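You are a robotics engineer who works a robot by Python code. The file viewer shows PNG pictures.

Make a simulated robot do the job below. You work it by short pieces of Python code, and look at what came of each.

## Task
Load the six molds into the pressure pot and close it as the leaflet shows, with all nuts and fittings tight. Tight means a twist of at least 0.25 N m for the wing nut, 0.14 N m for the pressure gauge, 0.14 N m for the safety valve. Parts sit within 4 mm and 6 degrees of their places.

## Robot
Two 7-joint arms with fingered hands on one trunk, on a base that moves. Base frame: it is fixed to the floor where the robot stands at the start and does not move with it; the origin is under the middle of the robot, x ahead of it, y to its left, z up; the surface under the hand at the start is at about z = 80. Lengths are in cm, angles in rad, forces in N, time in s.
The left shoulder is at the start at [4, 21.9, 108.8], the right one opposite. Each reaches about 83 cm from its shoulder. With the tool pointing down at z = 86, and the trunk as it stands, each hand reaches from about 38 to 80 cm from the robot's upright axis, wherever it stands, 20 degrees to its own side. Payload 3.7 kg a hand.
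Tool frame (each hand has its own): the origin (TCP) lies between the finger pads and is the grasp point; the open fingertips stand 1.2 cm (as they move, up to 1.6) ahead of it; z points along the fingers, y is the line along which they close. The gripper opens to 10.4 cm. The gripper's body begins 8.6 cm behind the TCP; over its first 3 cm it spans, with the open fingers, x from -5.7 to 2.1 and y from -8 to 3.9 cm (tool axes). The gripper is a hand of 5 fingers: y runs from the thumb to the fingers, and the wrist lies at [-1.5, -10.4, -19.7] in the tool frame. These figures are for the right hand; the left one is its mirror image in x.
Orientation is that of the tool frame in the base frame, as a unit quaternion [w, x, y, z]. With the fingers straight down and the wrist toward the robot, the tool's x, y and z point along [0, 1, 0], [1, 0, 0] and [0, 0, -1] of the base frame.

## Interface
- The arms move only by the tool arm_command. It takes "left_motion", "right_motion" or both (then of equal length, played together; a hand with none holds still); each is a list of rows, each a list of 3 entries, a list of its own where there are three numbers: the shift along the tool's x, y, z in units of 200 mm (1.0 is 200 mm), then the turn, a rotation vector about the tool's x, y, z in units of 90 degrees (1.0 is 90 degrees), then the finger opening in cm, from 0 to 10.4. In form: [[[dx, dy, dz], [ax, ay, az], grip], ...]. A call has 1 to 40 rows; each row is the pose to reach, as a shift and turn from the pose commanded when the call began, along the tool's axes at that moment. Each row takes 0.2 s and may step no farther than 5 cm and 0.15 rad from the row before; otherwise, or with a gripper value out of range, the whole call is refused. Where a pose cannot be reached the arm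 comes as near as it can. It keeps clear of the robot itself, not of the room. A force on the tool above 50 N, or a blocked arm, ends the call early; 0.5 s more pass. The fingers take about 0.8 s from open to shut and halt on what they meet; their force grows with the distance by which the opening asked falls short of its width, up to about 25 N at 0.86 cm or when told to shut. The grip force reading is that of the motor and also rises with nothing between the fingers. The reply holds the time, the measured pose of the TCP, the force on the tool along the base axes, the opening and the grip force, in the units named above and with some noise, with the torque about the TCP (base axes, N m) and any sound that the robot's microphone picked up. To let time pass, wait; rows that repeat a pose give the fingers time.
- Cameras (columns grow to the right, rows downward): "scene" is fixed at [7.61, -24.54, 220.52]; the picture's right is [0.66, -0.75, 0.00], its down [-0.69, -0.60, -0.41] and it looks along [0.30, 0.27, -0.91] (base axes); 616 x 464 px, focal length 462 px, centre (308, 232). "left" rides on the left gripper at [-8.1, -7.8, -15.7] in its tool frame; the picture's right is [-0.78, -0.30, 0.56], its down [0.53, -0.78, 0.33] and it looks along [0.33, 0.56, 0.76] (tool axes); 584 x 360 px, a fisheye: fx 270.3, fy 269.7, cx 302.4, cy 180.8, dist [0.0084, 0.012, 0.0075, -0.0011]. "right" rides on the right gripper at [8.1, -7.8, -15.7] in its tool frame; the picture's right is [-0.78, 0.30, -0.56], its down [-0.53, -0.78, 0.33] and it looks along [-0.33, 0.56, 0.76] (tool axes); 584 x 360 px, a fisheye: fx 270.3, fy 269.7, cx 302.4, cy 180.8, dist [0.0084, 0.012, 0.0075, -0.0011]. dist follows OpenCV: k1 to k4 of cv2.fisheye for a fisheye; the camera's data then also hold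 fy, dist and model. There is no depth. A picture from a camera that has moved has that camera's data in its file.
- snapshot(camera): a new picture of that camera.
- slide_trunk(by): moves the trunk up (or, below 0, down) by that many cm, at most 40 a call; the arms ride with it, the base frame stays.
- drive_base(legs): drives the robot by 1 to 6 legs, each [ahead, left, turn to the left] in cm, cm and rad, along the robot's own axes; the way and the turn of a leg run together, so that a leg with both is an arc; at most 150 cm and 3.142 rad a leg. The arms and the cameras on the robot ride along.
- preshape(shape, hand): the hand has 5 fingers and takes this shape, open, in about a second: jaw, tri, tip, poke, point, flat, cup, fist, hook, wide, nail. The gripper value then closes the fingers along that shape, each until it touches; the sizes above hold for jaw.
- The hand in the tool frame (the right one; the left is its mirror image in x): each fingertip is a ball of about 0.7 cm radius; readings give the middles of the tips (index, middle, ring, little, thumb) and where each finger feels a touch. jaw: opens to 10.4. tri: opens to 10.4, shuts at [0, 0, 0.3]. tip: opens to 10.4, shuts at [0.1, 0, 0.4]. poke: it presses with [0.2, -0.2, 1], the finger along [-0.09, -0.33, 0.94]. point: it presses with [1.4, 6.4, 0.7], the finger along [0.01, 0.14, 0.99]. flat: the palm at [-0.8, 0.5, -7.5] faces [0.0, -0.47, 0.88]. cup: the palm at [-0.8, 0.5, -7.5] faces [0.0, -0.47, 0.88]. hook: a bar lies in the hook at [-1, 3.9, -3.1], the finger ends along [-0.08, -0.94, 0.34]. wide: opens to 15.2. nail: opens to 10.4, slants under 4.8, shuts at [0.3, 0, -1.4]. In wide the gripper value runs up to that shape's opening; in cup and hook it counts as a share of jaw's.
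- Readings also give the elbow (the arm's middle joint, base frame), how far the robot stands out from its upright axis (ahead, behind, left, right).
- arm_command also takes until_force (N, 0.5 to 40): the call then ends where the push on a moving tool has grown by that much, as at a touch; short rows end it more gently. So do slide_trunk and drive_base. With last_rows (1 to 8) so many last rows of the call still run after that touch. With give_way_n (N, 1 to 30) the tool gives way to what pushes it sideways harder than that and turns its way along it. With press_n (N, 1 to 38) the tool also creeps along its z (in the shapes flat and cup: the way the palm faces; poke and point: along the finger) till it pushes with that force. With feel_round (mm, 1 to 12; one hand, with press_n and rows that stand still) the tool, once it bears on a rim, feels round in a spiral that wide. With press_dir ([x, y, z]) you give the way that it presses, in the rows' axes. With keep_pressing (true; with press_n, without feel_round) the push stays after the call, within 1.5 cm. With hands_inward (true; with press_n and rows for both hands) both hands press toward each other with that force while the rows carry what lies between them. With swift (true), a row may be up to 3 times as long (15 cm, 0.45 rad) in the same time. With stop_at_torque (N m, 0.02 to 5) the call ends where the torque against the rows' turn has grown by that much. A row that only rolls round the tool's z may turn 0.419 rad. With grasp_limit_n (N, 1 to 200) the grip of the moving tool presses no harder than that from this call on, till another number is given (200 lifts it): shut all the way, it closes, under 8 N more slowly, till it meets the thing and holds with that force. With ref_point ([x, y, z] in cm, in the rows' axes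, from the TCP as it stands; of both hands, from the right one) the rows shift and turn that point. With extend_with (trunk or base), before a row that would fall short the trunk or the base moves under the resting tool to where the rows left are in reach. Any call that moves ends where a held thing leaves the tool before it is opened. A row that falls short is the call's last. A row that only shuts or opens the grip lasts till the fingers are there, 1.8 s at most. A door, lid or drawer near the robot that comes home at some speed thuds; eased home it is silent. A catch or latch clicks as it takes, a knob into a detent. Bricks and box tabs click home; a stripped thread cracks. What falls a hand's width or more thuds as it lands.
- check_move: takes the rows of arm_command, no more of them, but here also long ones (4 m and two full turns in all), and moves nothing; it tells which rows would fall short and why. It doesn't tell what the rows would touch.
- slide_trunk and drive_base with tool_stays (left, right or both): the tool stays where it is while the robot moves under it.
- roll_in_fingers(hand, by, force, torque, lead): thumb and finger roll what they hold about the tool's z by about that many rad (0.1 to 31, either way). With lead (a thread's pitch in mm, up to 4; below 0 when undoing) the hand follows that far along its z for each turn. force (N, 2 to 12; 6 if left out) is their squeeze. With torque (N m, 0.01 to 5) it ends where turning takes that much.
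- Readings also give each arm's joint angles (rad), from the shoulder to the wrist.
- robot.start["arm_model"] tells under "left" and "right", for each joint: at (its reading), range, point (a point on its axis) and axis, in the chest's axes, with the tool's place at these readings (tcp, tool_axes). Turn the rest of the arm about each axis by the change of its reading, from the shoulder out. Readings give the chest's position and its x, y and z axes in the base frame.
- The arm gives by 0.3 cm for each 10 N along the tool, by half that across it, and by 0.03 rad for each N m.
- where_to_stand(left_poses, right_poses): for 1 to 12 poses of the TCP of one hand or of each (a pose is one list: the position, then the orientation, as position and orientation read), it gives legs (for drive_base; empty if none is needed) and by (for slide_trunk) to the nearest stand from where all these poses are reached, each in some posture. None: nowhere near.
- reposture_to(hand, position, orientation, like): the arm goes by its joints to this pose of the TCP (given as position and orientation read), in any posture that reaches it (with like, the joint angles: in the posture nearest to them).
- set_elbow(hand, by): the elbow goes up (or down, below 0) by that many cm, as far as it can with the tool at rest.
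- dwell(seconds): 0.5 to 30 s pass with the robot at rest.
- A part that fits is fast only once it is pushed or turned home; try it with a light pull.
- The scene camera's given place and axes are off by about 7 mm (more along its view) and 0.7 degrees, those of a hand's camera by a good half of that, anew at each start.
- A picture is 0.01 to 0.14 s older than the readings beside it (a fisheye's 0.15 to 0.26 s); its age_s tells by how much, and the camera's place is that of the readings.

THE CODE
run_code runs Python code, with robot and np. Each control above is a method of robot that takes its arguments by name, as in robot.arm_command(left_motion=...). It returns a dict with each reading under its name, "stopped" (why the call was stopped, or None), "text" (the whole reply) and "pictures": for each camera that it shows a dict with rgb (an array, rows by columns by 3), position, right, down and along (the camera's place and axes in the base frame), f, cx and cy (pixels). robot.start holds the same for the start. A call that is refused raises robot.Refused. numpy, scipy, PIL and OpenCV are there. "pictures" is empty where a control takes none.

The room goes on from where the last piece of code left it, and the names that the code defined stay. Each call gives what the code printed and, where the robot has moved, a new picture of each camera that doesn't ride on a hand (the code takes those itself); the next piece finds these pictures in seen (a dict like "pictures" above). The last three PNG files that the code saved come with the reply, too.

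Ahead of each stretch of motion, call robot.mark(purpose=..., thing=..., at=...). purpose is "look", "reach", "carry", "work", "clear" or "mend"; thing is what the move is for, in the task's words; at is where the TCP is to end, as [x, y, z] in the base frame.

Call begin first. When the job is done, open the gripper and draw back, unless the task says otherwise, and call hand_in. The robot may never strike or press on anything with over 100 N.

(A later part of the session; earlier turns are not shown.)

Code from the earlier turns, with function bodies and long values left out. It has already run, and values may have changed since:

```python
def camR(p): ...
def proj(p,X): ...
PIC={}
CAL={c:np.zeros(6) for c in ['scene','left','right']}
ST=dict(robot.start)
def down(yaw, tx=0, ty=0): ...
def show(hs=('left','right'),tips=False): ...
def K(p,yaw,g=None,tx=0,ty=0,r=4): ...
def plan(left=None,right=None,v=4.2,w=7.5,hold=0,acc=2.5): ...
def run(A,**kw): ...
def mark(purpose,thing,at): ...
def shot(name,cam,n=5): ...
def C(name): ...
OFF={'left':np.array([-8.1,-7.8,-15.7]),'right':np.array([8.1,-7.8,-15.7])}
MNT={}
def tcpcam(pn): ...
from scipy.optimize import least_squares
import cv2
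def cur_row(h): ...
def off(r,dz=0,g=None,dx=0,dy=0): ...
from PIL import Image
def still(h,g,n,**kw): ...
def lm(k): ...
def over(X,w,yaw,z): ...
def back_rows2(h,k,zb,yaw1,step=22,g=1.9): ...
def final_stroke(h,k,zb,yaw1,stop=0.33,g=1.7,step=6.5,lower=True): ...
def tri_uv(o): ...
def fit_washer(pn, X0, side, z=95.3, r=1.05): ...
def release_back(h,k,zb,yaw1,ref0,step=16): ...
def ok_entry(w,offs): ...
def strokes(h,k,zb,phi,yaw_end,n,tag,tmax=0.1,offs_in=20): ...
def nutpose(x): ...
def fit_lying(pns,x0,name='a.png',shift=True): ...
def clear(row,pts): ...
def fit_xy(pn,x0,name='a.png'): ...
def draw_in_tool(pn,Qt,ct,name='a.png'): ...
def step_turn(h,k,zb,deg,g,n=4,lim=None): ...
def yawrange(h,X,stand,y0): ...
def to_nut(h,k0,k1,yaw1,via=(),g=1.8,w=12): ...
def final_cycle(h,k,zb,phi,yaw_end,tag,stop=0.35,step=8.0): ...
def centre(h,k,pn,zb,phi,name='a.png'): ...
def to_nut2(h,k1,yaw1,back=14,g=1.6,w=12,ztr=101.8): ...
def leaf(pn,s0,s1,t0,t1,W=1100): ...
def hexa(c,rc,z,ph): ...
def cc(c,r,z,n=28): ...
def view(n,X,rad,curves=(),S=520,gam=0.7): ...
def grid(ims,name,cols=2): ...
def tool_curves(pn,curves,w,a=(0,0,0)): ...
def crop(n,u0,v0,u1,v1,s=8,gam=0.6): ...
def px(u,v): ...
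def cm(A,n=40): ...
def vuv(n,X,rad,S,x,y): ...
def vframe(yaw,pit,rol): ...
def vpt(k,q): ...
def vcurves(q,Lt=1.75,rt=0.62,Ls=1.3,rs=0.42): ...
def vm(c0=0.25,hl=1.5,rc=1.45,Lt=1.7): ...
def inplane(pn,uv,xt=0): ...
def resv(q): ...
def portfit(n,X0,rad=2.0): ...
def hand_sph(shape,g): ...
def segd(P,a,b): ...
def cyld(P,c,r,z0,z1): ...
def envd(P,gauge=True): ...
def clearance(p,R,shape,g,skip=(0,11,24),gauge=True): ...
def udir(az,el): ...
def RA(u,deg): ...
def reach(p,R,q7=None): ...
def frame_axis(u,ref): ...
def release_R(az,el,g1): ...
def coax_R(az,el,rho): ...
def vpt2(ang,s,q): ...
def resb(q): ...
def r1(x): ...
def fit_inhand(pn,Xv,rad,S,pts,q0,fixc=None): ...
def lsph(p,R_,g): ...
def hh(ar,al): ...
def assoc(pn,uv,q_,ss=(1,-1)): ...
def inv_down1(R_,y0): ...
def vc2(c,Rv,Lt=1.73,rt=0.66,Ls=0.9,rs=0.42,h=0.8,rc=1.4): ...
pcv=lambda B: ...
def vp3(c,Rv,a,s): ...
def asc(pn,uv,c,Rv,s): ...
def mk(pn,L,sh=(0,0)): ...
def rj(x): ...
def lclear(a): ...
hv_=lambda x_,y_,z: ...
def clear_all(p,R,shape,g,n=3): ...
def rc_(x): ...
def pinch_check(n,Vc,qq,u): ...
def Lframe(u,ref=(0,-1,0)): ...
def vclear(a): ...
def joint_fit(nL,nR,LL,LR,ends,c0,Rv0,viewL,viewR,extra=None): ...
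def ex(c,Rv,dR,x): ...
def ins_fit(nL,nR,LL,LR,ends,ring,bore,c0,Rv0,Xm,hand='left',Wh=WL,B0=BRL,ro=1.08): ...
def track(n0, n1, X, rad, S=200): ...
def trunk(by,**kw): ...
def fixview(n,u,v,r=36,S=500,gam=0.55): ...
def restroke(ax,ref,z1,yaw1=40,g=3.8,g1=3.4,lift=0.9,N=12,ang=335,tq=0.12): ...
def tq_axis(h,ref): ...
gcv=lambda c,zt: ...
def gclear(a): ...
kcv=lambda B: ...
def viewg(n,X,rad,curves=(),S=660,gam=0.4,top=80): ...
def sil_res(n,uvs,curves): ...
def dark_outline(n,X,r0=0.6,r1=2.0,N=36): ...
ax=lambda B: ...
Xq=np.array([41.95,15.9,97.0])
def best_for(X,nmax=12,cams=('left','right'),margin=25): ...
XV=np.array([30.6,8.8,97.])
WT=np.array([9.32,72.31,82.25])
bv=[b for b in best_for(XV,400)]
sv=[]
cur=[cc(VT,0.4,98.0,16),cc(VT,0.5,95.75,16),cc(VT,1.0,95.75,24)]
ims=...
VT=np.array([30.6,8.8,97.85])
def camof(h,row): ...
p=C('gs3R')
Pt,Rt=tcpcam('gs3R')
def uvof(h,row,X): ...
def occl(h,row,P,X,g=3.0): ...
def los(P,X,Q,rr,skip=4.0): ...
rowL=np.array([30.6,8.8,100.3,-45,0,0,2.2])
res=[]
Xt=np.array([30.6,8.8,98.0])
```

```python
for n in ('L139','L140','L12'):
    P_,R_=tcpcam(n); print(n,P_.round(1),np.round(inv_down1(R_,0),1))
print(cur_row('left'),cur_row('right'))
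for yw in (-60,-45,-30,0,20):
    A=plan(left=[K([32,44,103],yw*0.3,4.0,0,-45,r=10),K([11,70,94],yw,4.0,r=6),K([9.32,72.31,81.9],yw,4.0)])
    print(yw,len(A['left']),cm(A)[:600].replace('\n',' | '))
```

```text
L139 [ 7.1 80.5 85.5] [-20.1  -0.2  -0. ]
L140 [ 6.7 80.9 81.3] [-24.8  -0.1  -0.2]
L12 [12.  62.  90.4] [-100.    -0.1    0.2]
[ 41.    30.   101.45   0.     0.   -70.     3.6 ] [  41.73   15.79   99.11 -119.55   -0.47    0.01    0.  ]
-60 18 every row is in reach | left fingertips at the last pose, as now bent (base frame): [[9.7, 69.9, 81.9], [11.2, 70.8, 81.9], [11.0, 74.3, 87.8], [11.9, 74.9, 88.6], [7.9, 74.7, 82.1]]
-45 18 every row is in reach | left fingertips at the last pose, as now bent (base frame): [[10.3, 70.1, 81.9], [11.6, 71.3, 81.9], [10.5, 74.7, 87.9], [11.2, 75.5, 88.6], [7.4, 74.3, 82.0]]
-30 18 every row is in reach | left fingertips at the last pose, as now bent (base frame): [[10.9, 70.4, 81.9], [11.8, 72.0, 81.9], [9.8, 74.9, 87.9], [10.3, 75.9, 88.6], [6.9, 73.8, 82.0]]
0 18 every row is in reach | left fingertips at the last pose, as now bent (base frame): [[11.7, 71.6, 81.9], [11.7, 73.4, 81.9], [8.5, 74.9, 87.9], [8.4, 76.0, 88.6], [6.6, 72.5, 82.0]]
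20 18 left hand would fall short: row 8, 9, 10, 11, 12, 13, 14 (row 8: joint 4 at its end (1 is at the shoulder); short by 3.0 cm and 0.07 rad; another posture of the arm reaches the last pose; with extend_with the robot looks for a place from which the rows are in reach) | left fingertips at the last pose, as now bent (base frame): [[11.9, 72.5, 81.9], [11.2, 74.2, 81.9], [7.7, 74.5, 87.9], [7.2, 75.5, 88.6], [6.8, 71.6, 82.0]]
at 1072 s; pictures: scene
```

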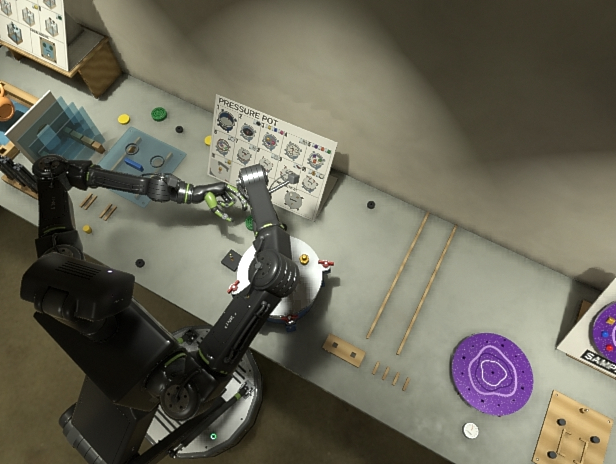

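```python
_envd0=envd
def envd(P,gauge=False):
    D=_envd0(P,False); D['gaugeF']=cyld(P,(41.9,15.85),2.3,97,99.9); D['valve']=cyld(P,(43.9,7.2),1.3,95,99.7); return D
c0=cur_row('right')
A=plan(right=[K([41.85,15.85,105.5],-118,5.8,r=2.5),K([39.5,-6,106],5,5.6,-15,0,r=6),K([38,-10.5,97.8],35,5.6,-30,0)],w=7.5)
pre=np.array([np.r_[c0[:3],-119.0,0,0,4.9],np.r_[41.8,15.82,99.15,-118.5,0,0,5.8]])
R_=A['right'].copy(); R_[:,6]=np.where(np.arange(len(R_))<8,5.8,5.6)
R_=np.r_[pre,R_]
for a in R_: print(a.round(1),clear_all(a[:3],down(*a[3:6]),'tri',a[6],2))
print(cm({'right':R_})[:300]); print(uvof('right',R_[-1],Xt))
```

```text
[  41.7   15.8   99.1 -119.     0.     0.     4.9] [(0.0, 'gaugeF', 11), (1.3, 'handle', 25)]
[  41.8   15.8   99.2 -118.5    0.     0.     5.8] [(0.5, 'gaugeF', 11), (1.3, 'handle', 25)]
[  41.7   15.8   99.6 -119.4   -0.4    0.     5.8] [(0.5, 'gaugeF', 11), (1.3, 'handle', 24)]
[  41.8   15.8  101.3 -119.    -0.3    0.     5.8] [(0.9, 'gaugeF', 11), (2.0, 'handle', 24)]
[  41.8   15.8  103.8 -118.3   -0.1    0.     5.8] [(3.1, 'gaugeF', 11), (3.9, 'handle', 24)]
[  41.8   14.9  105.5 -112.8   -0.6    0.     5.8] [(4.6, 'gaugeF', 11), (5.4, 'handle', 24)]
[  41.6   13.6  105.6 -105.5   -1.5    0.     5.8] [(4.6, 'gaugeF', 11), (5.3, 'valve', 0)]
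[ 41.5  12.3 105.6 -98.2  -2.4   0.    5.8] [(4.5, 'gaugeF', 11), (5.1, 'valve', 0)]
[ 41.3  11.  105.6 -91.   -3.3   0.    5.8] [(4.5, 'gaugeF', 11), (5.0, 'valve', 0)]
[ 41.2   9.8 105.6 -83.7  -4.2   0.    5.8] [(4.5, 'gaugeF', 11), (5.1, 'valve', 0)]
[ 41.1   8.5 105.7 -76.4  -5.1   0.    5.6] [(4.9, 'gaugeF', 11), (5.3, 'valve', 0)]
[ 40.9   7.2 105.7 -69.2  -6.    0.    5.6] [(5.2, 'handle', 11), (5.5, 'valve', 0)]
[ 40.8   5.9 105.7 -61.9  -6.8   0.    5.6] [(4.8, 'handle', 11), (5.8, 'valve', 11)]
[ 40.6   4.6 105.8 -54.6  -7.7   0.    5.6] [(4.6, 'handle', 11), (5.9, 'valve', 11)]
[ 40.5   3.3 105.8 -47.3  -8.6   0.    5.6] [(4.5, 'handle', 11), (6.3, 'valve', 11)]
[ 40.4   2.  105.8 -40.1  -9.5   0.    5.6] [(4.7, 'handle', 11), (6.9, 'valve', 11)]
[ 40.2   0.7 105.8 -32.8 -10.4   0.    5.6] [(5.4, 'handle', 11), (7.8, 'valve', 11)]
[ 40.1  -0.6 105.9 -25.5 -11.3   0.    5.6] [(6.3, 'handle', 11), (8.9, 'valve', 11)]
[ 39.9  -1.9 105.9 -18.3 -12.2   0.    5.6] [(7.5, 'handle', 11), (9.0, 'NR', 11)]
[ 39.8  -3.2 105.9 -11.  -13.1   0.    5.6] [(8.8, 'NR', 11), (8.9, 'handle', 11)]
[ 39.7  -4.5 105.9  -3.7 -14.    0.    5.6] [(8.8, 'NR', 11), (9.1, 'lid', 11)]
[ 39.5  -5.7 105.5   3.5 -15.4   0.    5.6] [(8.8, 'NR', 11), (9.1, 'lid', 11)]
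[ 39.2  -6.8 104.4  10.4 -17.8   0.    5.6] [(8.6, 'NR', 11), (8.7, 'lid', 11)]
[ 38.9  -7.8 102.7  17.  -21.    0.    5.6] [(8.1, 'lid', 11), (8.3, 'NR', 11)]
[ 38.6  -8.8 100.9  23.5 -24.3   0.    5.6] [(7.8, 'lid', 0), (8.5, 'pot', 0)]
[ 38.3  -9.7  99.2  29.8 -27.4   0.    5.6] [(6.9, 'lid', 0), (7.8, 'pot', 0)]
[ 38.1 -10.3  98.2  33.7 -29.3   0.    5.6] [(6.6, 'lid', 0), (7.5, 'pot', 0)]
[ 38.  -10.5  97.8  35.  -30.    0.    5.6] [(6.5, 'lid', 0), (7.4, 'pot', 0)]
right hand would fall short: row 26 (row 26: joint 7 at its end (1 is at the shoulder); short by 1.3 cm and 0.087 rad; another posture of the arm reaches the last pose; with extend_with the robot looks for a place from which the rows are in reach)
right fingertips at the last pose, as now bent (base
(array([106.96,  57.59]), array([ 21.39, -12.24, 107.5 ]), np.float64(16.532069958741793))
at 1072 s; pictures: scene
```

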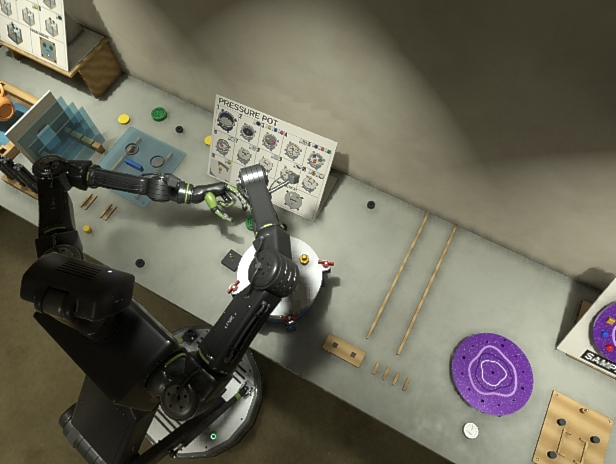

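```python
for yw,pp in ((20,[35.0,-10.8,97.8]),(15,[33.3,-11.0,97.8]),(10,[32,-11,97.8])):
    A=plan(right=[K([41.85,15.85,105.8],-118,5.8,r=2.5),K([38,-6,106.2],yw-25,5.6,-15,0,r=6),K(pp,yw,5.6,-30,0)],w=7.8)
    R_=A['right'].copy(); R_[:,6]=np.where(np.arange(len(R_))<8,5.8,5.6); R_[0,:2]=[41.8,15.82]
    R_=np.r_[pre,R_]
    t=cm({'right':R_}); mc=min(clear_all(a[:3],down(*a[3:6]),'tri',a[6],1)[0][0] for a in R_[5:])
    print(yw,len(R_),t[:120],mc,uvof('right',R_[-1],Xt)[:2])
    if 'every row' in t and mc>3: break
if 'every row' in t and mc>3:
    mark('clear','pressure gauge',pp)
    r=run({'right':R_}); show('right',True)
    shot('R350','right',5); shot('L350','left',5)
    grid([view('R350',np.array([30.6,8.8,97.]),4,[cc(VT,0.4,97.85,16),cc(VT,1.0,96.0,24)],S=600),viewg('L350',Xq,4.0,S=600,gam=0.6,top=97)],'a.png')
    Image.fromarray(C('R350')['rgb']).save('b.png')
```

```text
20 25 every row is in reach
right fingertips at the last pose, as now bent (base frame): [[37.0, -9.0, 98.7], [37.6, -10.6, 98 4.7 (array([89.06, 62.84]), array([ 18.51,  -8.18, 107.5 ]))
t 1077.9 stopped: None | base [-5.29, 22.23, 0.003] chest z 113.81
right p [ 34.99 -10.88  97.75] ypt [ 19.7 -30.2   0.2] cmd-p [0.01 0.08 0.05] F [0.6, 0.0, 0.3] T [0.02, -0.01, 0.03] w 5.64 gf 0.1 q [ 1.9   1.92 -2.    2.34 -1.98  0.41 -2.87] elb [-9.47, -29.61, 110.2]
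  tips [[0.79, 3.53, 0.38], [-0.89, 3.47, 0.44], [-2.45, -0.67, -5.63], [-3.63, -0.83, -6.21], [0.05, -3.55, 0.31]]
  >> right joints allow a turn about the tool's z of: [0.0, 0.0]
at 1078 s; pictures: scene, a.png, b.png
```

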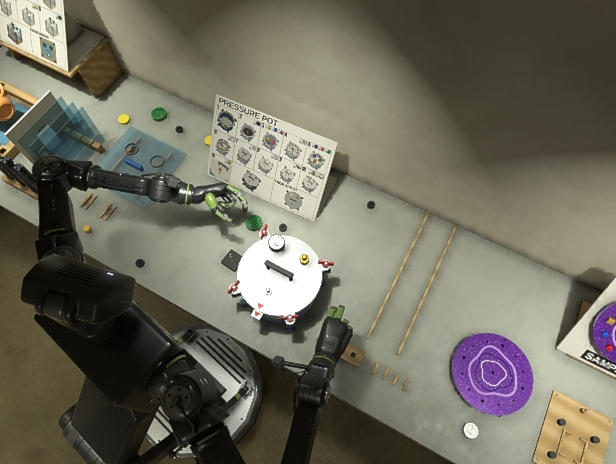

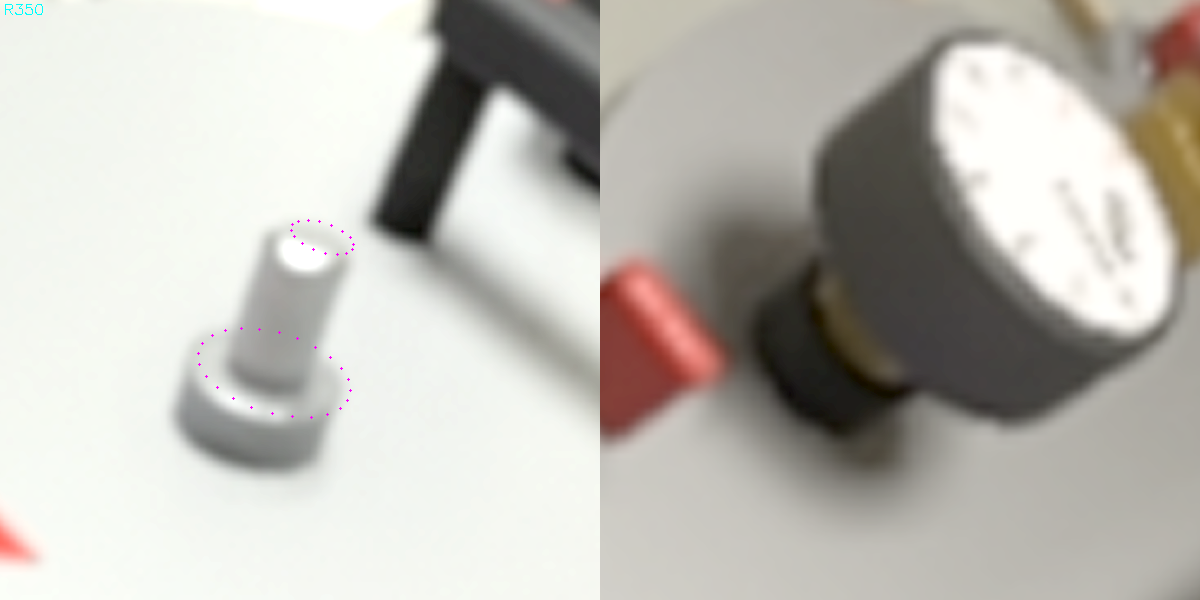

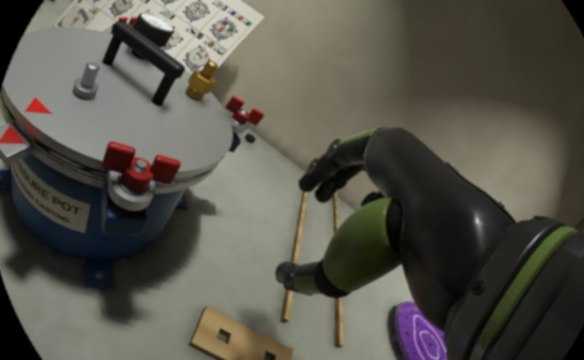

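```python
GC=(0,-0.12)
tw=over(WT,GC,-30,84.6)
A=plan(left=[K([31,45,102],-9,4.0,0,-42,r=10),K([11,70.3,93],-30,4.0,r=6),K(tw,-30,4.0)])
print(len(A['left']),cm(A)[:100])
mark('reach','yellow weight',over(WT,GC,-30,81.9).tolist())
r=run(A); show('left',True)
shot('L351','left',5)
ims=[view('L351',WT-[0,0,1],3.0,[cc(WT,1.1,82.22,40),cc(WT,1.1,80.05,40)],S=660),np.pad(cv2.resize(C('L351')['rgb'],(660,407)),((0,253),(0,0),(0,0)))]
grid(ims,'a.png')
```

```text
17 every row is in reach
left fingertips at the last pose, as now bent (base frame): [[11.0, 70.4, 84.6
t 1082.5 stopped: None | base [-5.29, 22.22, 0.003] chest z 114.19
left p [ 9.46 72.45 85.07] ypt [-30.    0.3   0.3] cmd-p [-0.04 -0.2  -0.47] F [0.3, -0.5, 0.5] T [0.0, 0.02, 0.0] w 3.88 gf 0.1 q [ 1.93  2.52 -1.91  2.04  1.8  -1.24 -1.06] elb [-24.32, 64.66, 104.74]
  tips [[-0.98, 2.76, 0.39], [0.91, 2.64, 0.41], [2.52, -0.66, -5.53], [3.57, -0.76, -6.19], [-0.03, -2.84, 0.36]]
  >> left joints allow a turn about the tool's z of: [2.793, -0.698]
at 1082 s; pictures: scene, a.png
```

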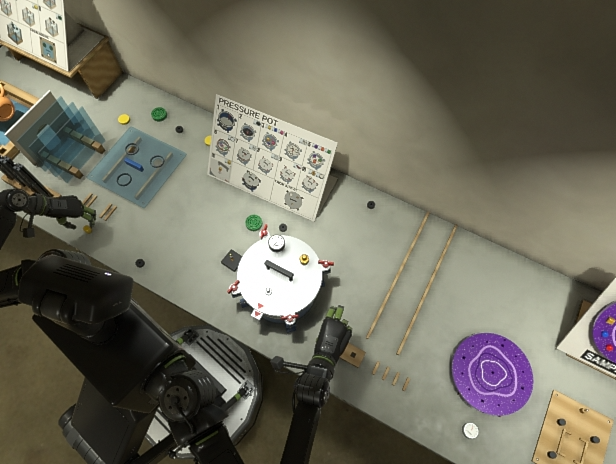

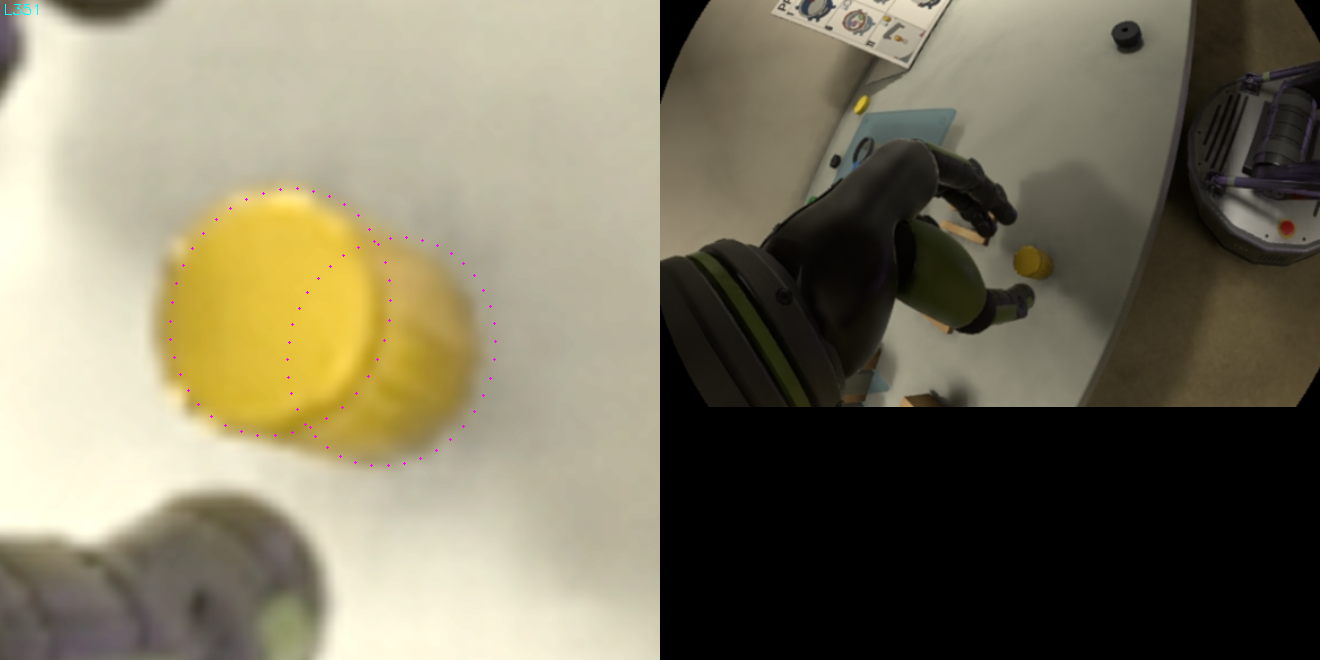

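```python
shot('L352','left',5)
P_,Rm=tcpcam('L352'); print(P_.round(2),np.round(inv_down1(Rm,-30),2),tcpcam('L351')[0].round(2))
def yellow_fit(n,X0,h=2.15,r=1.1,fixz=True,show_=True):
    p=C(n); u,v=proj(p,X0-[0,0,h/2]); S=400; rp=2.6/np.linalg.norm(X0-p['position'])*p['f']; a=np.linspace(-rp,rp,S); gu,gv=np.meshgrid(u+a,v+a)
    im=cv2.remap(p['rgb'],gu.astype(np.float32),gv.astype(np.float32),cv2.INTER_CUBIC).astype(float)
    s=(np.minimum(im[...,0],im[...,1])-im[...,2])/(im[...,0]+1)
    return im,s,(u-rp,v-rp,2*rp/(S-1))
im,s,geo=yellow_fit('L352',WT); print(np.percentile(s,[5,50,80,95]))
yy=(im[...,0]+im[...,1])/2-im[...,2]
m=(s>0.42).astype(np.uint8); cs,_=cv2.findContours(m,cv2.RETR_EXTERNAL,cv2.CHAIN_APPROX_NONE); c=max(cs,key=len)[:,0,:]
uv=np.array(geo[:2])+c*geo[2]
def sil_res(n,uv,X,h,r):
    p=C(n); Q=proj(p,np.r_[cc(X,r,X[2],60),cc(X,r,X[2]-h,60)]).astype(np.float32); H_=cv2.convexHull(Q*100)
    return np.array([cv2.pointPolygonTest(H_,(float(a*100),float(b*100)),True)/100 for a,b in uv])
so=least_squares(lambda x:sil_res('L352',uv[::6],np.r_[x[:2],80.05+x[2]],x[2],x[3]),[9.4,72.3,2.15,1.1],diff_step=1e-3,loss='soft_l1',f_scale=0.4,x_scale=0.1)
print(so.x.round(2),np.std(so.fun).round(2))
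W2=np.r_[so.x[:2],80.05+so.x[2]]; print('in tool',(Rm.T@(W2-P_)).round(2))
grid([view('L352',WT-[0,0,1],3.0,[cc(W2,so.x[3],W2[2],40),cc(W2,so.x[3],80.05,40)],S=500),np.dstack([cv2.resize(m*255,(500,500))]*3)],'a.png')
```

```text
[ 9.24 72.47 85.08] [-30.06   0.3    0.39] [ 9.24 72.47 85.08]
[0.13 0.15 0.3  0.63]
[ 9.5  72.43  2.15  1.02] 0.77
in tool [0.08 0.26 2.88]
at 1082 s; pictures: a.png
```

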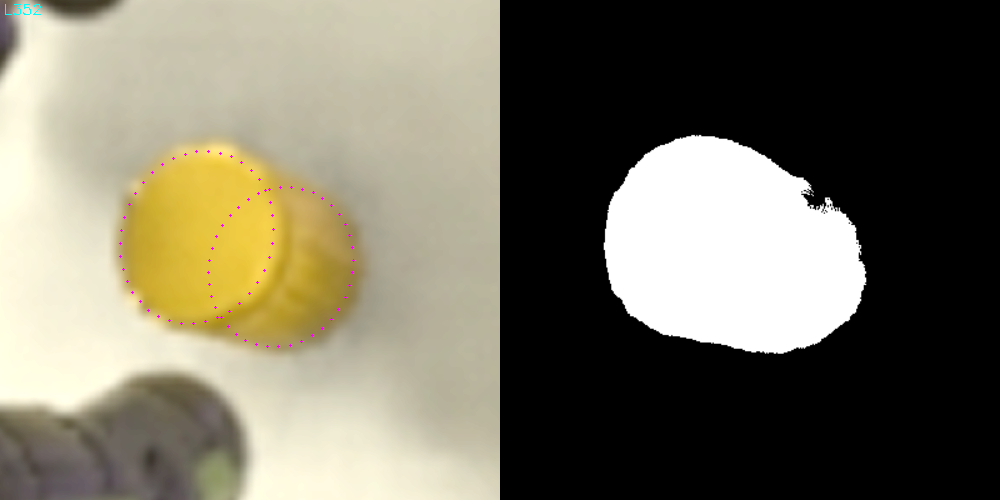

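```python
WT=W2.copy()
A=plan(left=[K([9.70,72.26,81.65],-30,3.8)],v=1.2,hold=1); print(A['left'].round(2))
r=run(A); show('left',True)
shot('L353','left',5)
def wfit(n,X0,zb=None,h=2.15,r=1.08,thr=0.42):
    im,s,geo=yellow_fit(n,X0); m=(s>thr).astype(np.uint8); cs,_=cv2.findContours(m,cv2.RETR_EXTERNAL,cv2.CHAIN_APPROX_NONE); c=max(cs,key=len)[:,0,:]
    uv=(np.array(geo[:2])+c*geo[2])[::6]
    so=least_squares(lambda x:sil_res(n,uv,np.r_[X0[:2]+x[:2]-1,X0[2]],h,r),[1.,1.],diff_step=2e-2,loss='cauchy',f_scale=0.5)
    return np.r_[X0[:2]+so.x-1,X0[2]],so.fun,m
W3,f_,m=wfit('L353',WT); P_,Rm=tcpcam('L353'); print(P_.round(2),W3.round(2),np.median(np.abs(f_)).round(2),'in tool',(Rm.T@(W3-P_)).round(2))
grid([view('L353',WT-[0,0,1],3.5,[cc(W3,1.08,W3[2],40),cc(W3,1.08,80.05,40)],S=600),np.dstack([cv2.resize(m*255,(600,600))]*3)],'a.png')
```

```text
[[  9.45  72.25  84.36 -30.     0.     0.     3.98]
 [  9.51  72.25  83.66 -30.     0.     0.     3.94]
 [  9.61  72.26  82.59 -30.     0.     0.     3.86]
 [  9.68  72.26  81.89 -30.     0.     0.     3.82]
 [  9.7   72.26  81.65 -30.     0.     0.     3.8 ]
 [  9.7   72.26  81.65 -30.     0.     0.     3.8 ]]
t 1084.2 stopped: None | base [-5.29, 22.22, 0.003] chest z 114.32
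left p [ 9.63 72.36 82.1 ] ypt [-30.1   0.3   0.4] cmd-p [ 0.07 -0.1  -0.45] F [0.1, 0.2, 0.1] T [-0.03, 0.03, 0.01] w 3.79 gf 0.0 q [ 1.82  2.46 -2.02  2.    1.85 -1.04 -1.14] elb [-24.28, 65.75, 107.99]
  tips [[-0.99, 2.64, 0.33], [0.87, 2.58, 0.39], [2.52, -0.66, -5.53], [3.57, -0.76, -6.19], [-0.06, -2.71, 0.34]]
  >> left joints allow a turn about the tool's z of: [2.793, -0.698]
[ 9.53 72.38 82.19] [ 9.72 72.3  82.2 ] 0.56 in tool [ 0.03  0.21 -0.01]
at 1084 s; pictures: scene, a.png
```

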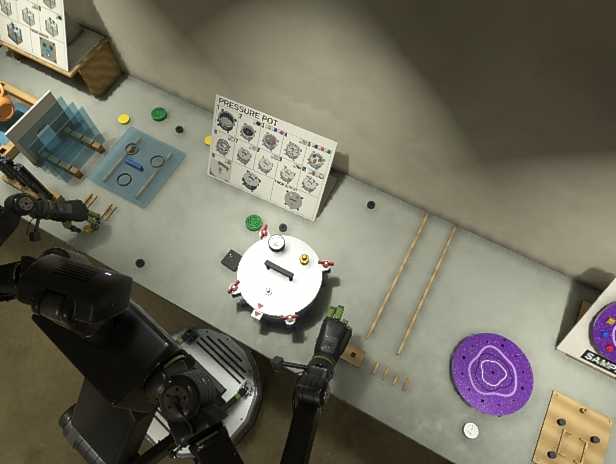

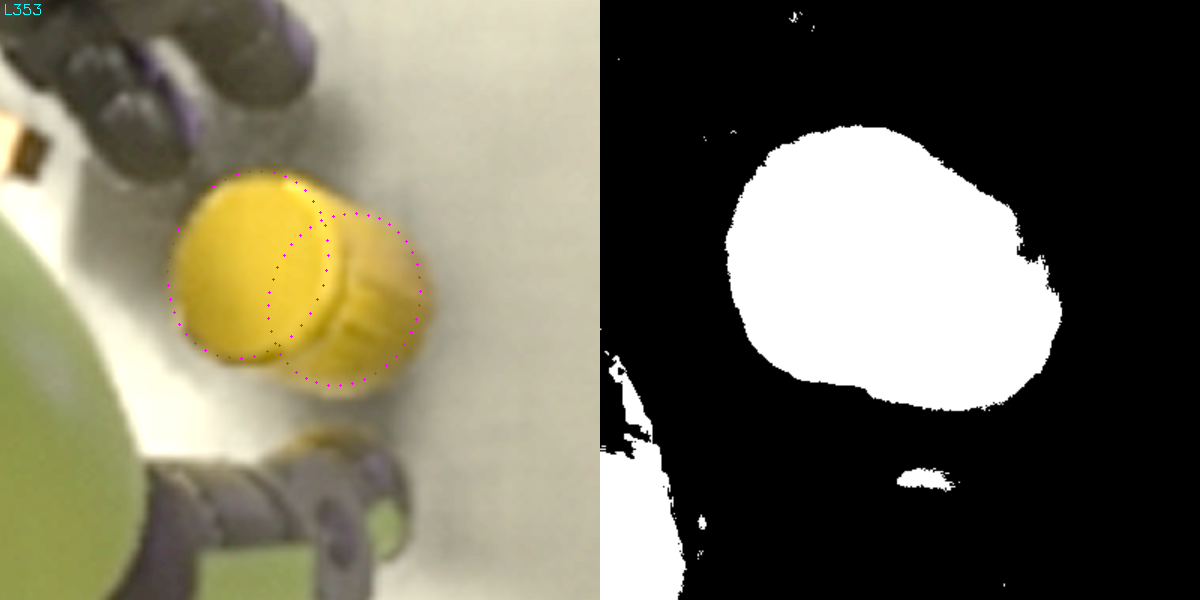

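```python
c0=cur_row('left'); d=0.22*np.array([np.cos(np.radians(-30)),np.sin(np.radians(-30))])
R_=np.array([off(c0,-0.25,3.5,d[0]*.7,d[1]*.7),off(c0,-0.4,3.2,d[0],d[1]),off(c0,-0.4,3.0,d[0],d[1])])
r=run({'left':R_}); show('left')
r=still('left',0,2,grasp_limit_n=6); show('left',True)
shot('L354','left',5)
W4,f_,m=wfit('L354',WT); P_,Rm=tcpcam('L354'); print(P_.round(2),W4.round(2),np.median(np.abs(f_)).round(2),'in tool',(Rm.T@(W4-P_)).round(2))
tp=P_+np.array(ST['left_fingertips'])[[0,1,4]]@Rm.T
grid([view('L354',WT-[0,0,1],3.5,[cc(W4,1.08,W4[2],40),cc(W4,1.08,80.05,40),tp],S=600),view('L353',WT-[0,0,1],3.5,S=600)],'a.png')
```

```text
t 1085.8 stopped: None | base [-5.29, 22.22, 0.003] chest z 114.26
left p [ 9.86 72.4  81.75] ypt [-30.    0.2   0.6] cmd-p [ 0.03 -0.25 -0.5 ] F [-0.2, 0.4, 0.3] T [-0.04, 0.03, -0.01] w 3.18 gf 0.0 q [ 1.75  2.43 -2.04  1.99  1.9  -0.97 -1.16] elb [-23.78, 66.78, 109.44]
  >> left joints allow a turn about the tool's z of: [2.793, -0.698]
t 1087.1 stopped: None | base [-5.29, 22.22, 0.003] chest z 114.26
left p [ 9.85 72.41 81.75] ypt [-30.    0.2   0.6] cmd-p [0. 0. 0.] F [0.3, 0.1, -0.4] T [-0.02, 0.02, 0.01] w 1.51 gf 3.6 q [ 1.75  2.43 -2.04  1.99  1.9  -0.97 -1.16] elb [-23.78, 66.78, 109.44]
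  tips [[-0.93, 1.49, 0.4], [0.9, 0.55, 0.42], [2.52, -0.66, -5.53], [3.57, -0.76, -6.19], [0.02, -2.1, 0.27]]
  >> left_mean force: [0.26, 0.17, -0.02]
  >> left_touch: [-, [0.47, 0.17, 0.44], -, -, [0.02, -1.42, 0.27]]
  >> right_mean force: [-0.08, 0.06, -0.05]
  >> left joints allow a turn about the tool's z of: [2.793, -0.698]
[ 9.72 72.41 81.72] [ 9.67 72.3  82.2 ] 1.08 in tool [-0.11  0.01 -0.48]
at 1087 s; pictures: scene, a.png
```

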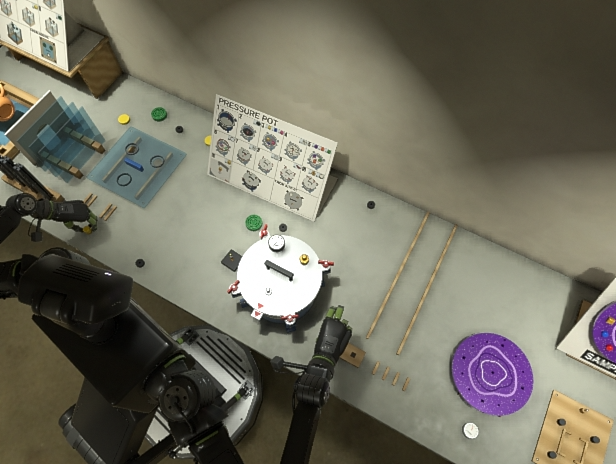

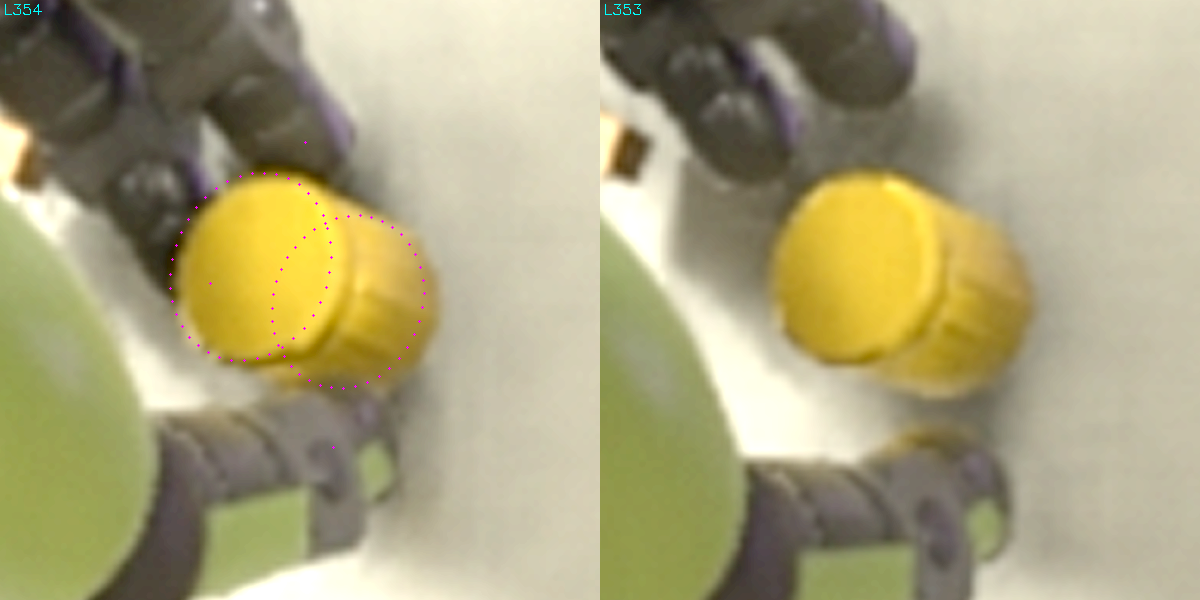

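```python
def ballc(n,X,r=0.7,k=24):
    p=C(n); d=X-p['position']; d/=np.linalg.norm(d); e1=np.cross(d,[0,0,1.]); e1/=np.linalg.norm(e1); e2=np.cross(d,e1); a=np.linspace(0,2*np.pi,k,endpoint=False)
    return X+r*(np.cos(a)[:,None]*e1+np.sin(a)[:,None]*e2)
ims=[]
for n in ('L353','L354'):
    P_,Rm=tcpcam(n); tp=P_+PIC[n]['tips'][[0,1,4]]@Rm.T; print(PIC[n]['tips'][[0,1,4]])
    ims.append(viewg(n,P_+[0,0,-0.5],3.6,[ballc(n,t) for t in tp],S=660,gam=0.6,top=90))
grid(ims,'a.png'); print(CAL['left'].round(3),CAL['right'].round(3))
r=robot.check_move(left_motion=[[[0,0,0],[0,0,0],0]]); print(r['text'])
```

```text
[[-0.99  2.64  0.33]
 [ 0.87  2.58  0.39]
 [-0.06 -2.71  0.34]]
[[-0.93  1.49  0.4 ]
 [ 0.9   0.55  0.42]
 [ 0.02 -2.1   0.27]]
[-0.17  0.33  0.16 -0.    0.01 -0.  ] [-0.08  0.22 -0.5  -0.   -0.    0.  ]
every row is in reach
left fingertips at the last pose, as now bent (base frame): [[10.6, 70.8, 81.3], [10.7, 72.8, 81.3], [10.4, 74.8, 87.2], [10.9, 75.8, 87.9], [7.9, 73.4, 81.4]]
at 1087 s; pictures: scene, a.png
```

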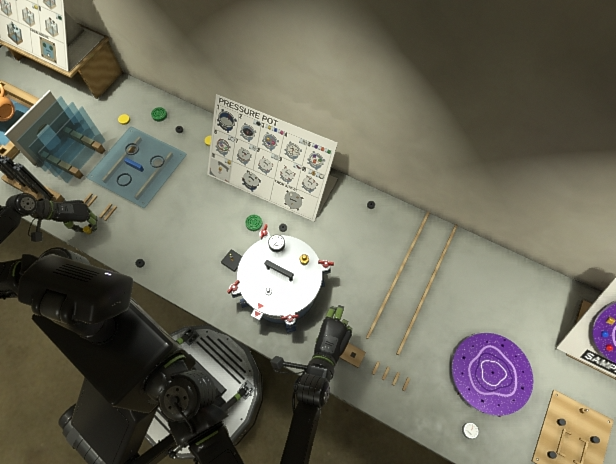

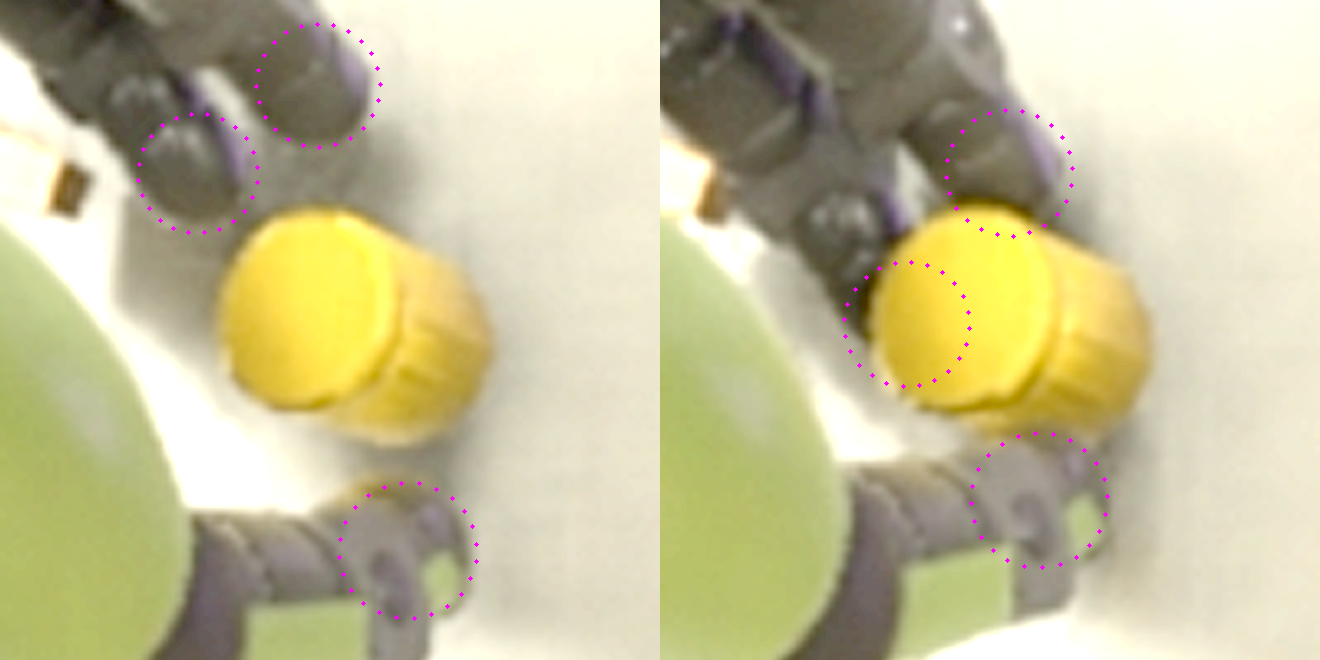

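```python
mark('mend','yellow weight',[9.5,72.2,81.85])
c0=cur_row('left')
R_=np.array([off(c0,0,2.6),off(c0,0.1,3.3,-0.2,-0.14),off(c0,0.15,3.3,-0.36,-0.25),off(c0,0.15,3.1,-0.36,-0.25)])
r=run({'left':R_}); show('left',True)
shot('L355','left',5)
W5,f_,m=wfit('L355',W4); P_,Rm=tcpcam('L355'); print(P_.round(2),W5.round(2),'in tool',(Rm.T@(W5-P_)).round(2))
print(track('L354','L355',np.array([14.,66.,80.05]),6))
ims=[]
for n in ('L354','L355'):
    P_,Rm=tcpcam(n); tp=P_+PIC[n]['tips'][[0,1,4]]@Rm.T
    ims.append(viewg(n,P_+[0,0,-0.5],3.6,[ballc(n,t) for t in tp],S=660,gam=0.6,top=90))
grid(ims,'a.png')
```

```text
t 1089.4 stopped: None | base [-5.29, 22.22, 0.003] chest z 113.77
left p [ 9.42 72.19 81.81] ypt [-30.    0.2   0.5] cmd-p [ 0.07 -0.03  0.09] F [-1.1, 0.6, 0.3] T [0.0, 0.03, 0.01] w 3.11 gf 0.0 q [ 1.66  2.42 -2.01  2.01  1.95 -0.92 -1.18] elb [-24.03, 66.9, 110.83]
  tips [[-0.92, 2.33, 0.36], [0.91, 2.34, 0.31], [2.52, -0.66, -5.53], [3.57, -0.76, -6.19], [-0.04, -2.21, 0.29]]
  >> left joints allow a turn about the tool's z of: [2.793, -0.524]
[ 9.4  72.11 81.84] [ 9.53 71.97 82.2 ] in tool [-0.05  0.19 -0.36]
(array([-0.7 ,  0.36], dtype=float32), 0.992)
at 1089 s; pictures: scene, a.png
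```

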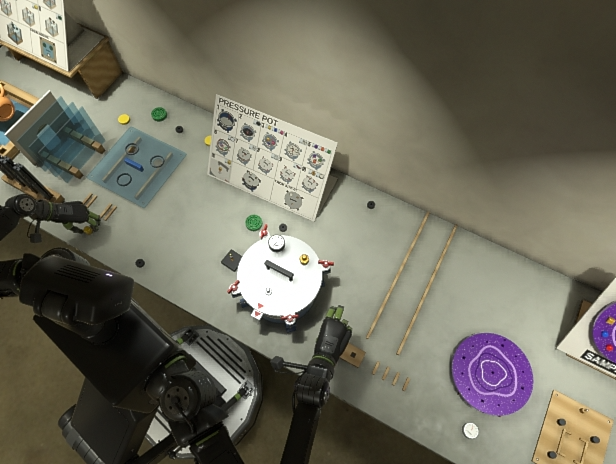

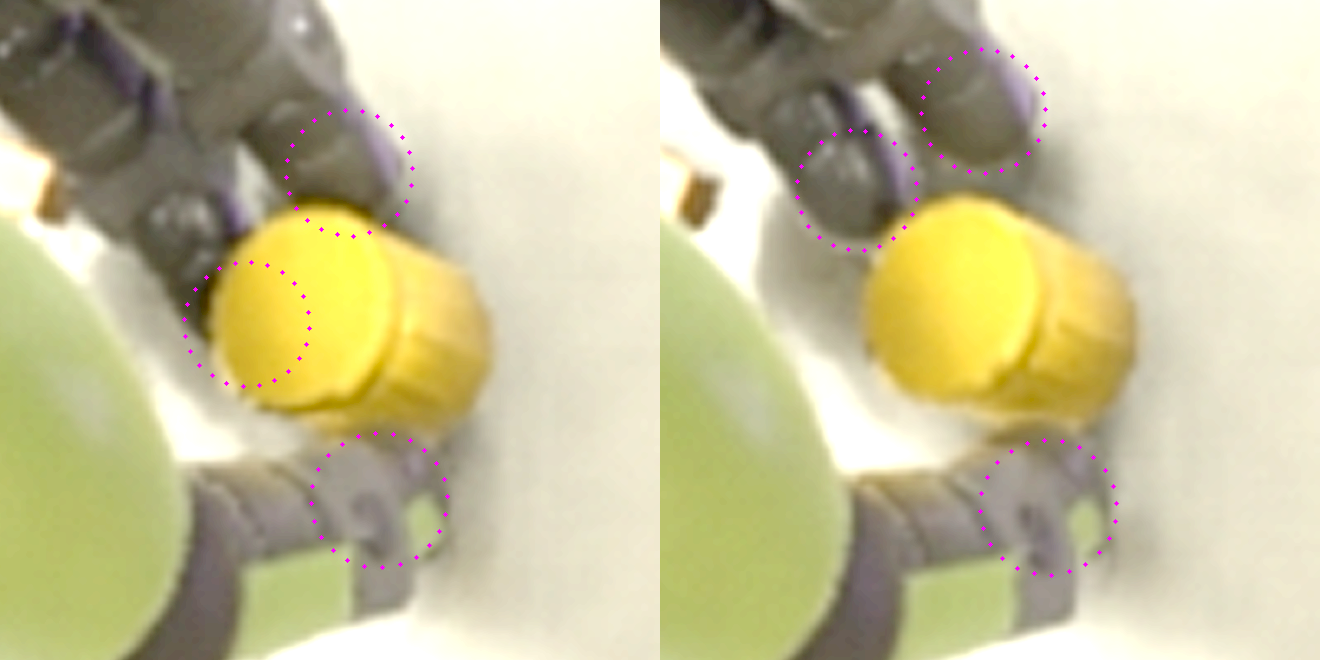

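```python
def sh2(n0,n1,X,rad,S=160):
    a=np.linspace(-rad,rad,S); gx,gy=np.meshgrid(X[0]+a,X[1]+a); P=np.c_[gx.ravel(),gy.ravel(),0*gx.ravel()+X[2]]; I=[]
    for n in (n0,n1):
        uv=proj(C(n),P); I.append(cv2.remap(C(n)['rgb'],uv[:,0].reshape(S,S).astype(np.float32),uv[:,1].reshape(S,S).astype(np.float32),cv2.INTER_CUBIC))
    G=[i.astype(np.float32).mean(2) for i in I]
    W=np.eye(2,3,dtype=np.float32); cc_,W=cv2.findTransformECC(G[0],G[1],W,cv2.MOTION_TRANSLATION,(3,100,1e-6),None,5); return (W[:,2]*2*rad/(S-1)).round(2),round(cc_,3),I
ims=[]
for X,rad in (([13,50,81.],3.5),([15.2,76,80.6],1.6),([9.6,72.2,82.2],1.8)):
    for a,b in (('L353','L354'),('L354','L355')):
        d,c_,I=sh2(a,b,np.array(X),rad); print(X,a,b,d,c_)
    ims+=[cv2.resize(i,(330,330)) for i in I]
grid(ims,'a.png',2)
```

```text
[13, 50, 81.0] L353 L354 [-0.29  0.56] 0.973
[13, 50, 81.0] L354 L355 [ 0.25 -0.4 ] 0.974
[15.2, 76, 80.6] L353 L354 [-0.1  -0.36] 0.955
[15.2, 76, 80.6] L354 L355 [-0.28 -0.26] 0.966
[9.6, 72.2, 82.2] L353 L354 [-0.07  0.02] 0.791
[9.6, 72.2, 82.2] L354 L355 [-0.08 -0.35] 0.867
at 1089 s; pictures: a.png
```

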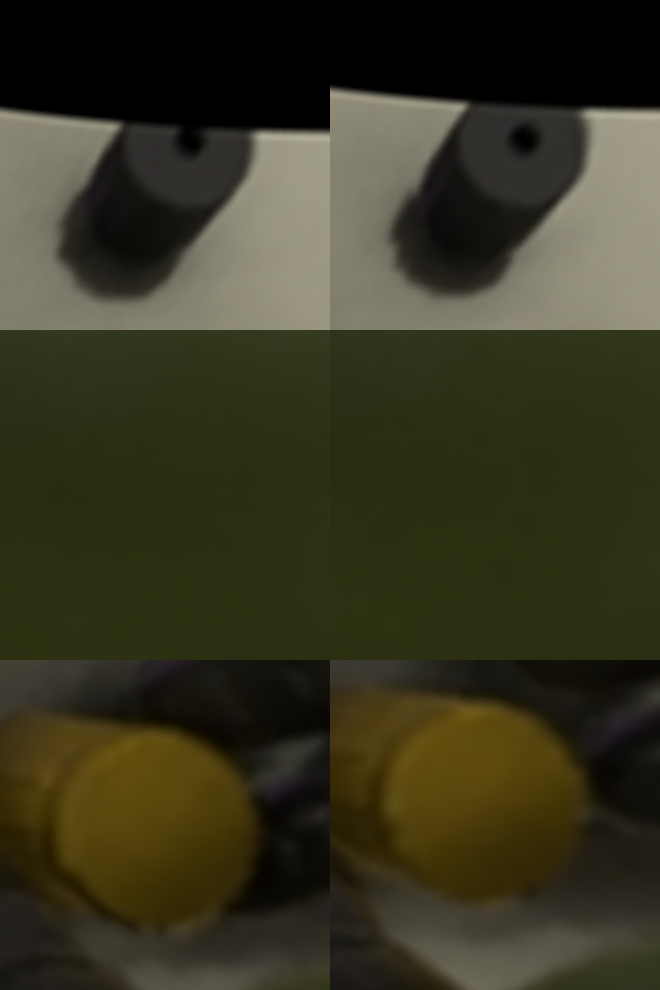

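```python
c0=cur_row('left')
R_=np.array([off(c0,0.15,3.1,-0.12,-0.16),off(c0,0.22,3.1,-0.18,-0.25),off(c0,0.22,3.1,-0.18,-0.25)])
r=run({'left':R_}); show('left')
shot('L356','left',3)
W6,f_,m=wfit('L356',W5); P_,Rm=tcpcam('L356'); print(P_.round(2),W6.round(2),'in tool',(Rm.T@(W6-P_)).round(2))
r=still('left',0,2,grasp_limit_n=6); show('left',True)
shot('L357','left',5)
W7,f_,m=wfit('L357',W5); P_,Rm=tcpcam('L357'); print(P_.round(2),W7.round(2),'in tool',(Rm.T@(W7-P_)).round(2))
ims=[]
for n in ('L356','L357'):
    P_,Rm=tcpcam(n); tp=P_+PIC[n]['tips'][[0,1,4]]@Rm.T
    ims.append(viewg(n,P_+[0,0,-0.5],3.6,[ballc(n,t) for t in tp],S=660,gam=0.6,top=90))
grid(ims,'a.png')
```

```text
t 1090.1 stopped: None | base [-5.29, 22.22, 0.003] chest z 113.77
left p [ 9.32 71.81 82.11] ypt [-30.    0.3   0.4] cmd-p [-0.01  0.1   0.01] F [0.4, -0.1, -0.7] T [-0.01, -0.06, 0.01] w 3.15 gf 0.1 q [ 1.66  2.43 -2.    2.03  1.95 -0.92 -1.18] elb [-24.2, 66.71, 111.1]
  >> left joints allow a turn about the tool's z of: [2.793, -0.524]
[ 9.19 71.89 82.04] [ 9.48 71.93 82.2 ] in tool [ 0.18  0.22 -0.16]
t 1091.4 stopped: None | base [-5.29, 22.22, 0.003] chest z 113.77
left p [ 9.31 71.82 82.11] ypt [-30.    0.3   0.4] cmd-p [0. 0. 0.] F [0.8, 0.0, -0.3] T [0.0, 0.02, -0.02] w 1.34 gf 4.1 q [ 1.66  2.43 -2.    2.03  1.95 -0.92 -1.18] elb [-24.2, 66.71, 111.1]
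  tips [[-0.92, 1.17, 0.4], [0.89, 1.51, 0.44], [2.54, -0.74, -5.99], [3.58, -0.79, -6.52], [0.07, -1.46, 0.35]]
  >> left_mean force: [0.02, -0.01, 0.11]
  >> left_touch: [[-0.5, 0.88, 0.36], [0.55, 1.08, 0.37], -, -, [-0.07, -1.04, 0.13]]
  >> right_mean force: [-0.18, 0.03, 0.11]
  >> left joints allow a turn about the tool's z of: [2.793, -0.524]
[ 9.19 71.9  82.04] [ 9.69 71.86 82.2 ] in tool [ 0.22  0.46 -0.16]
at 1091 s; pictures: scene, a.png
```

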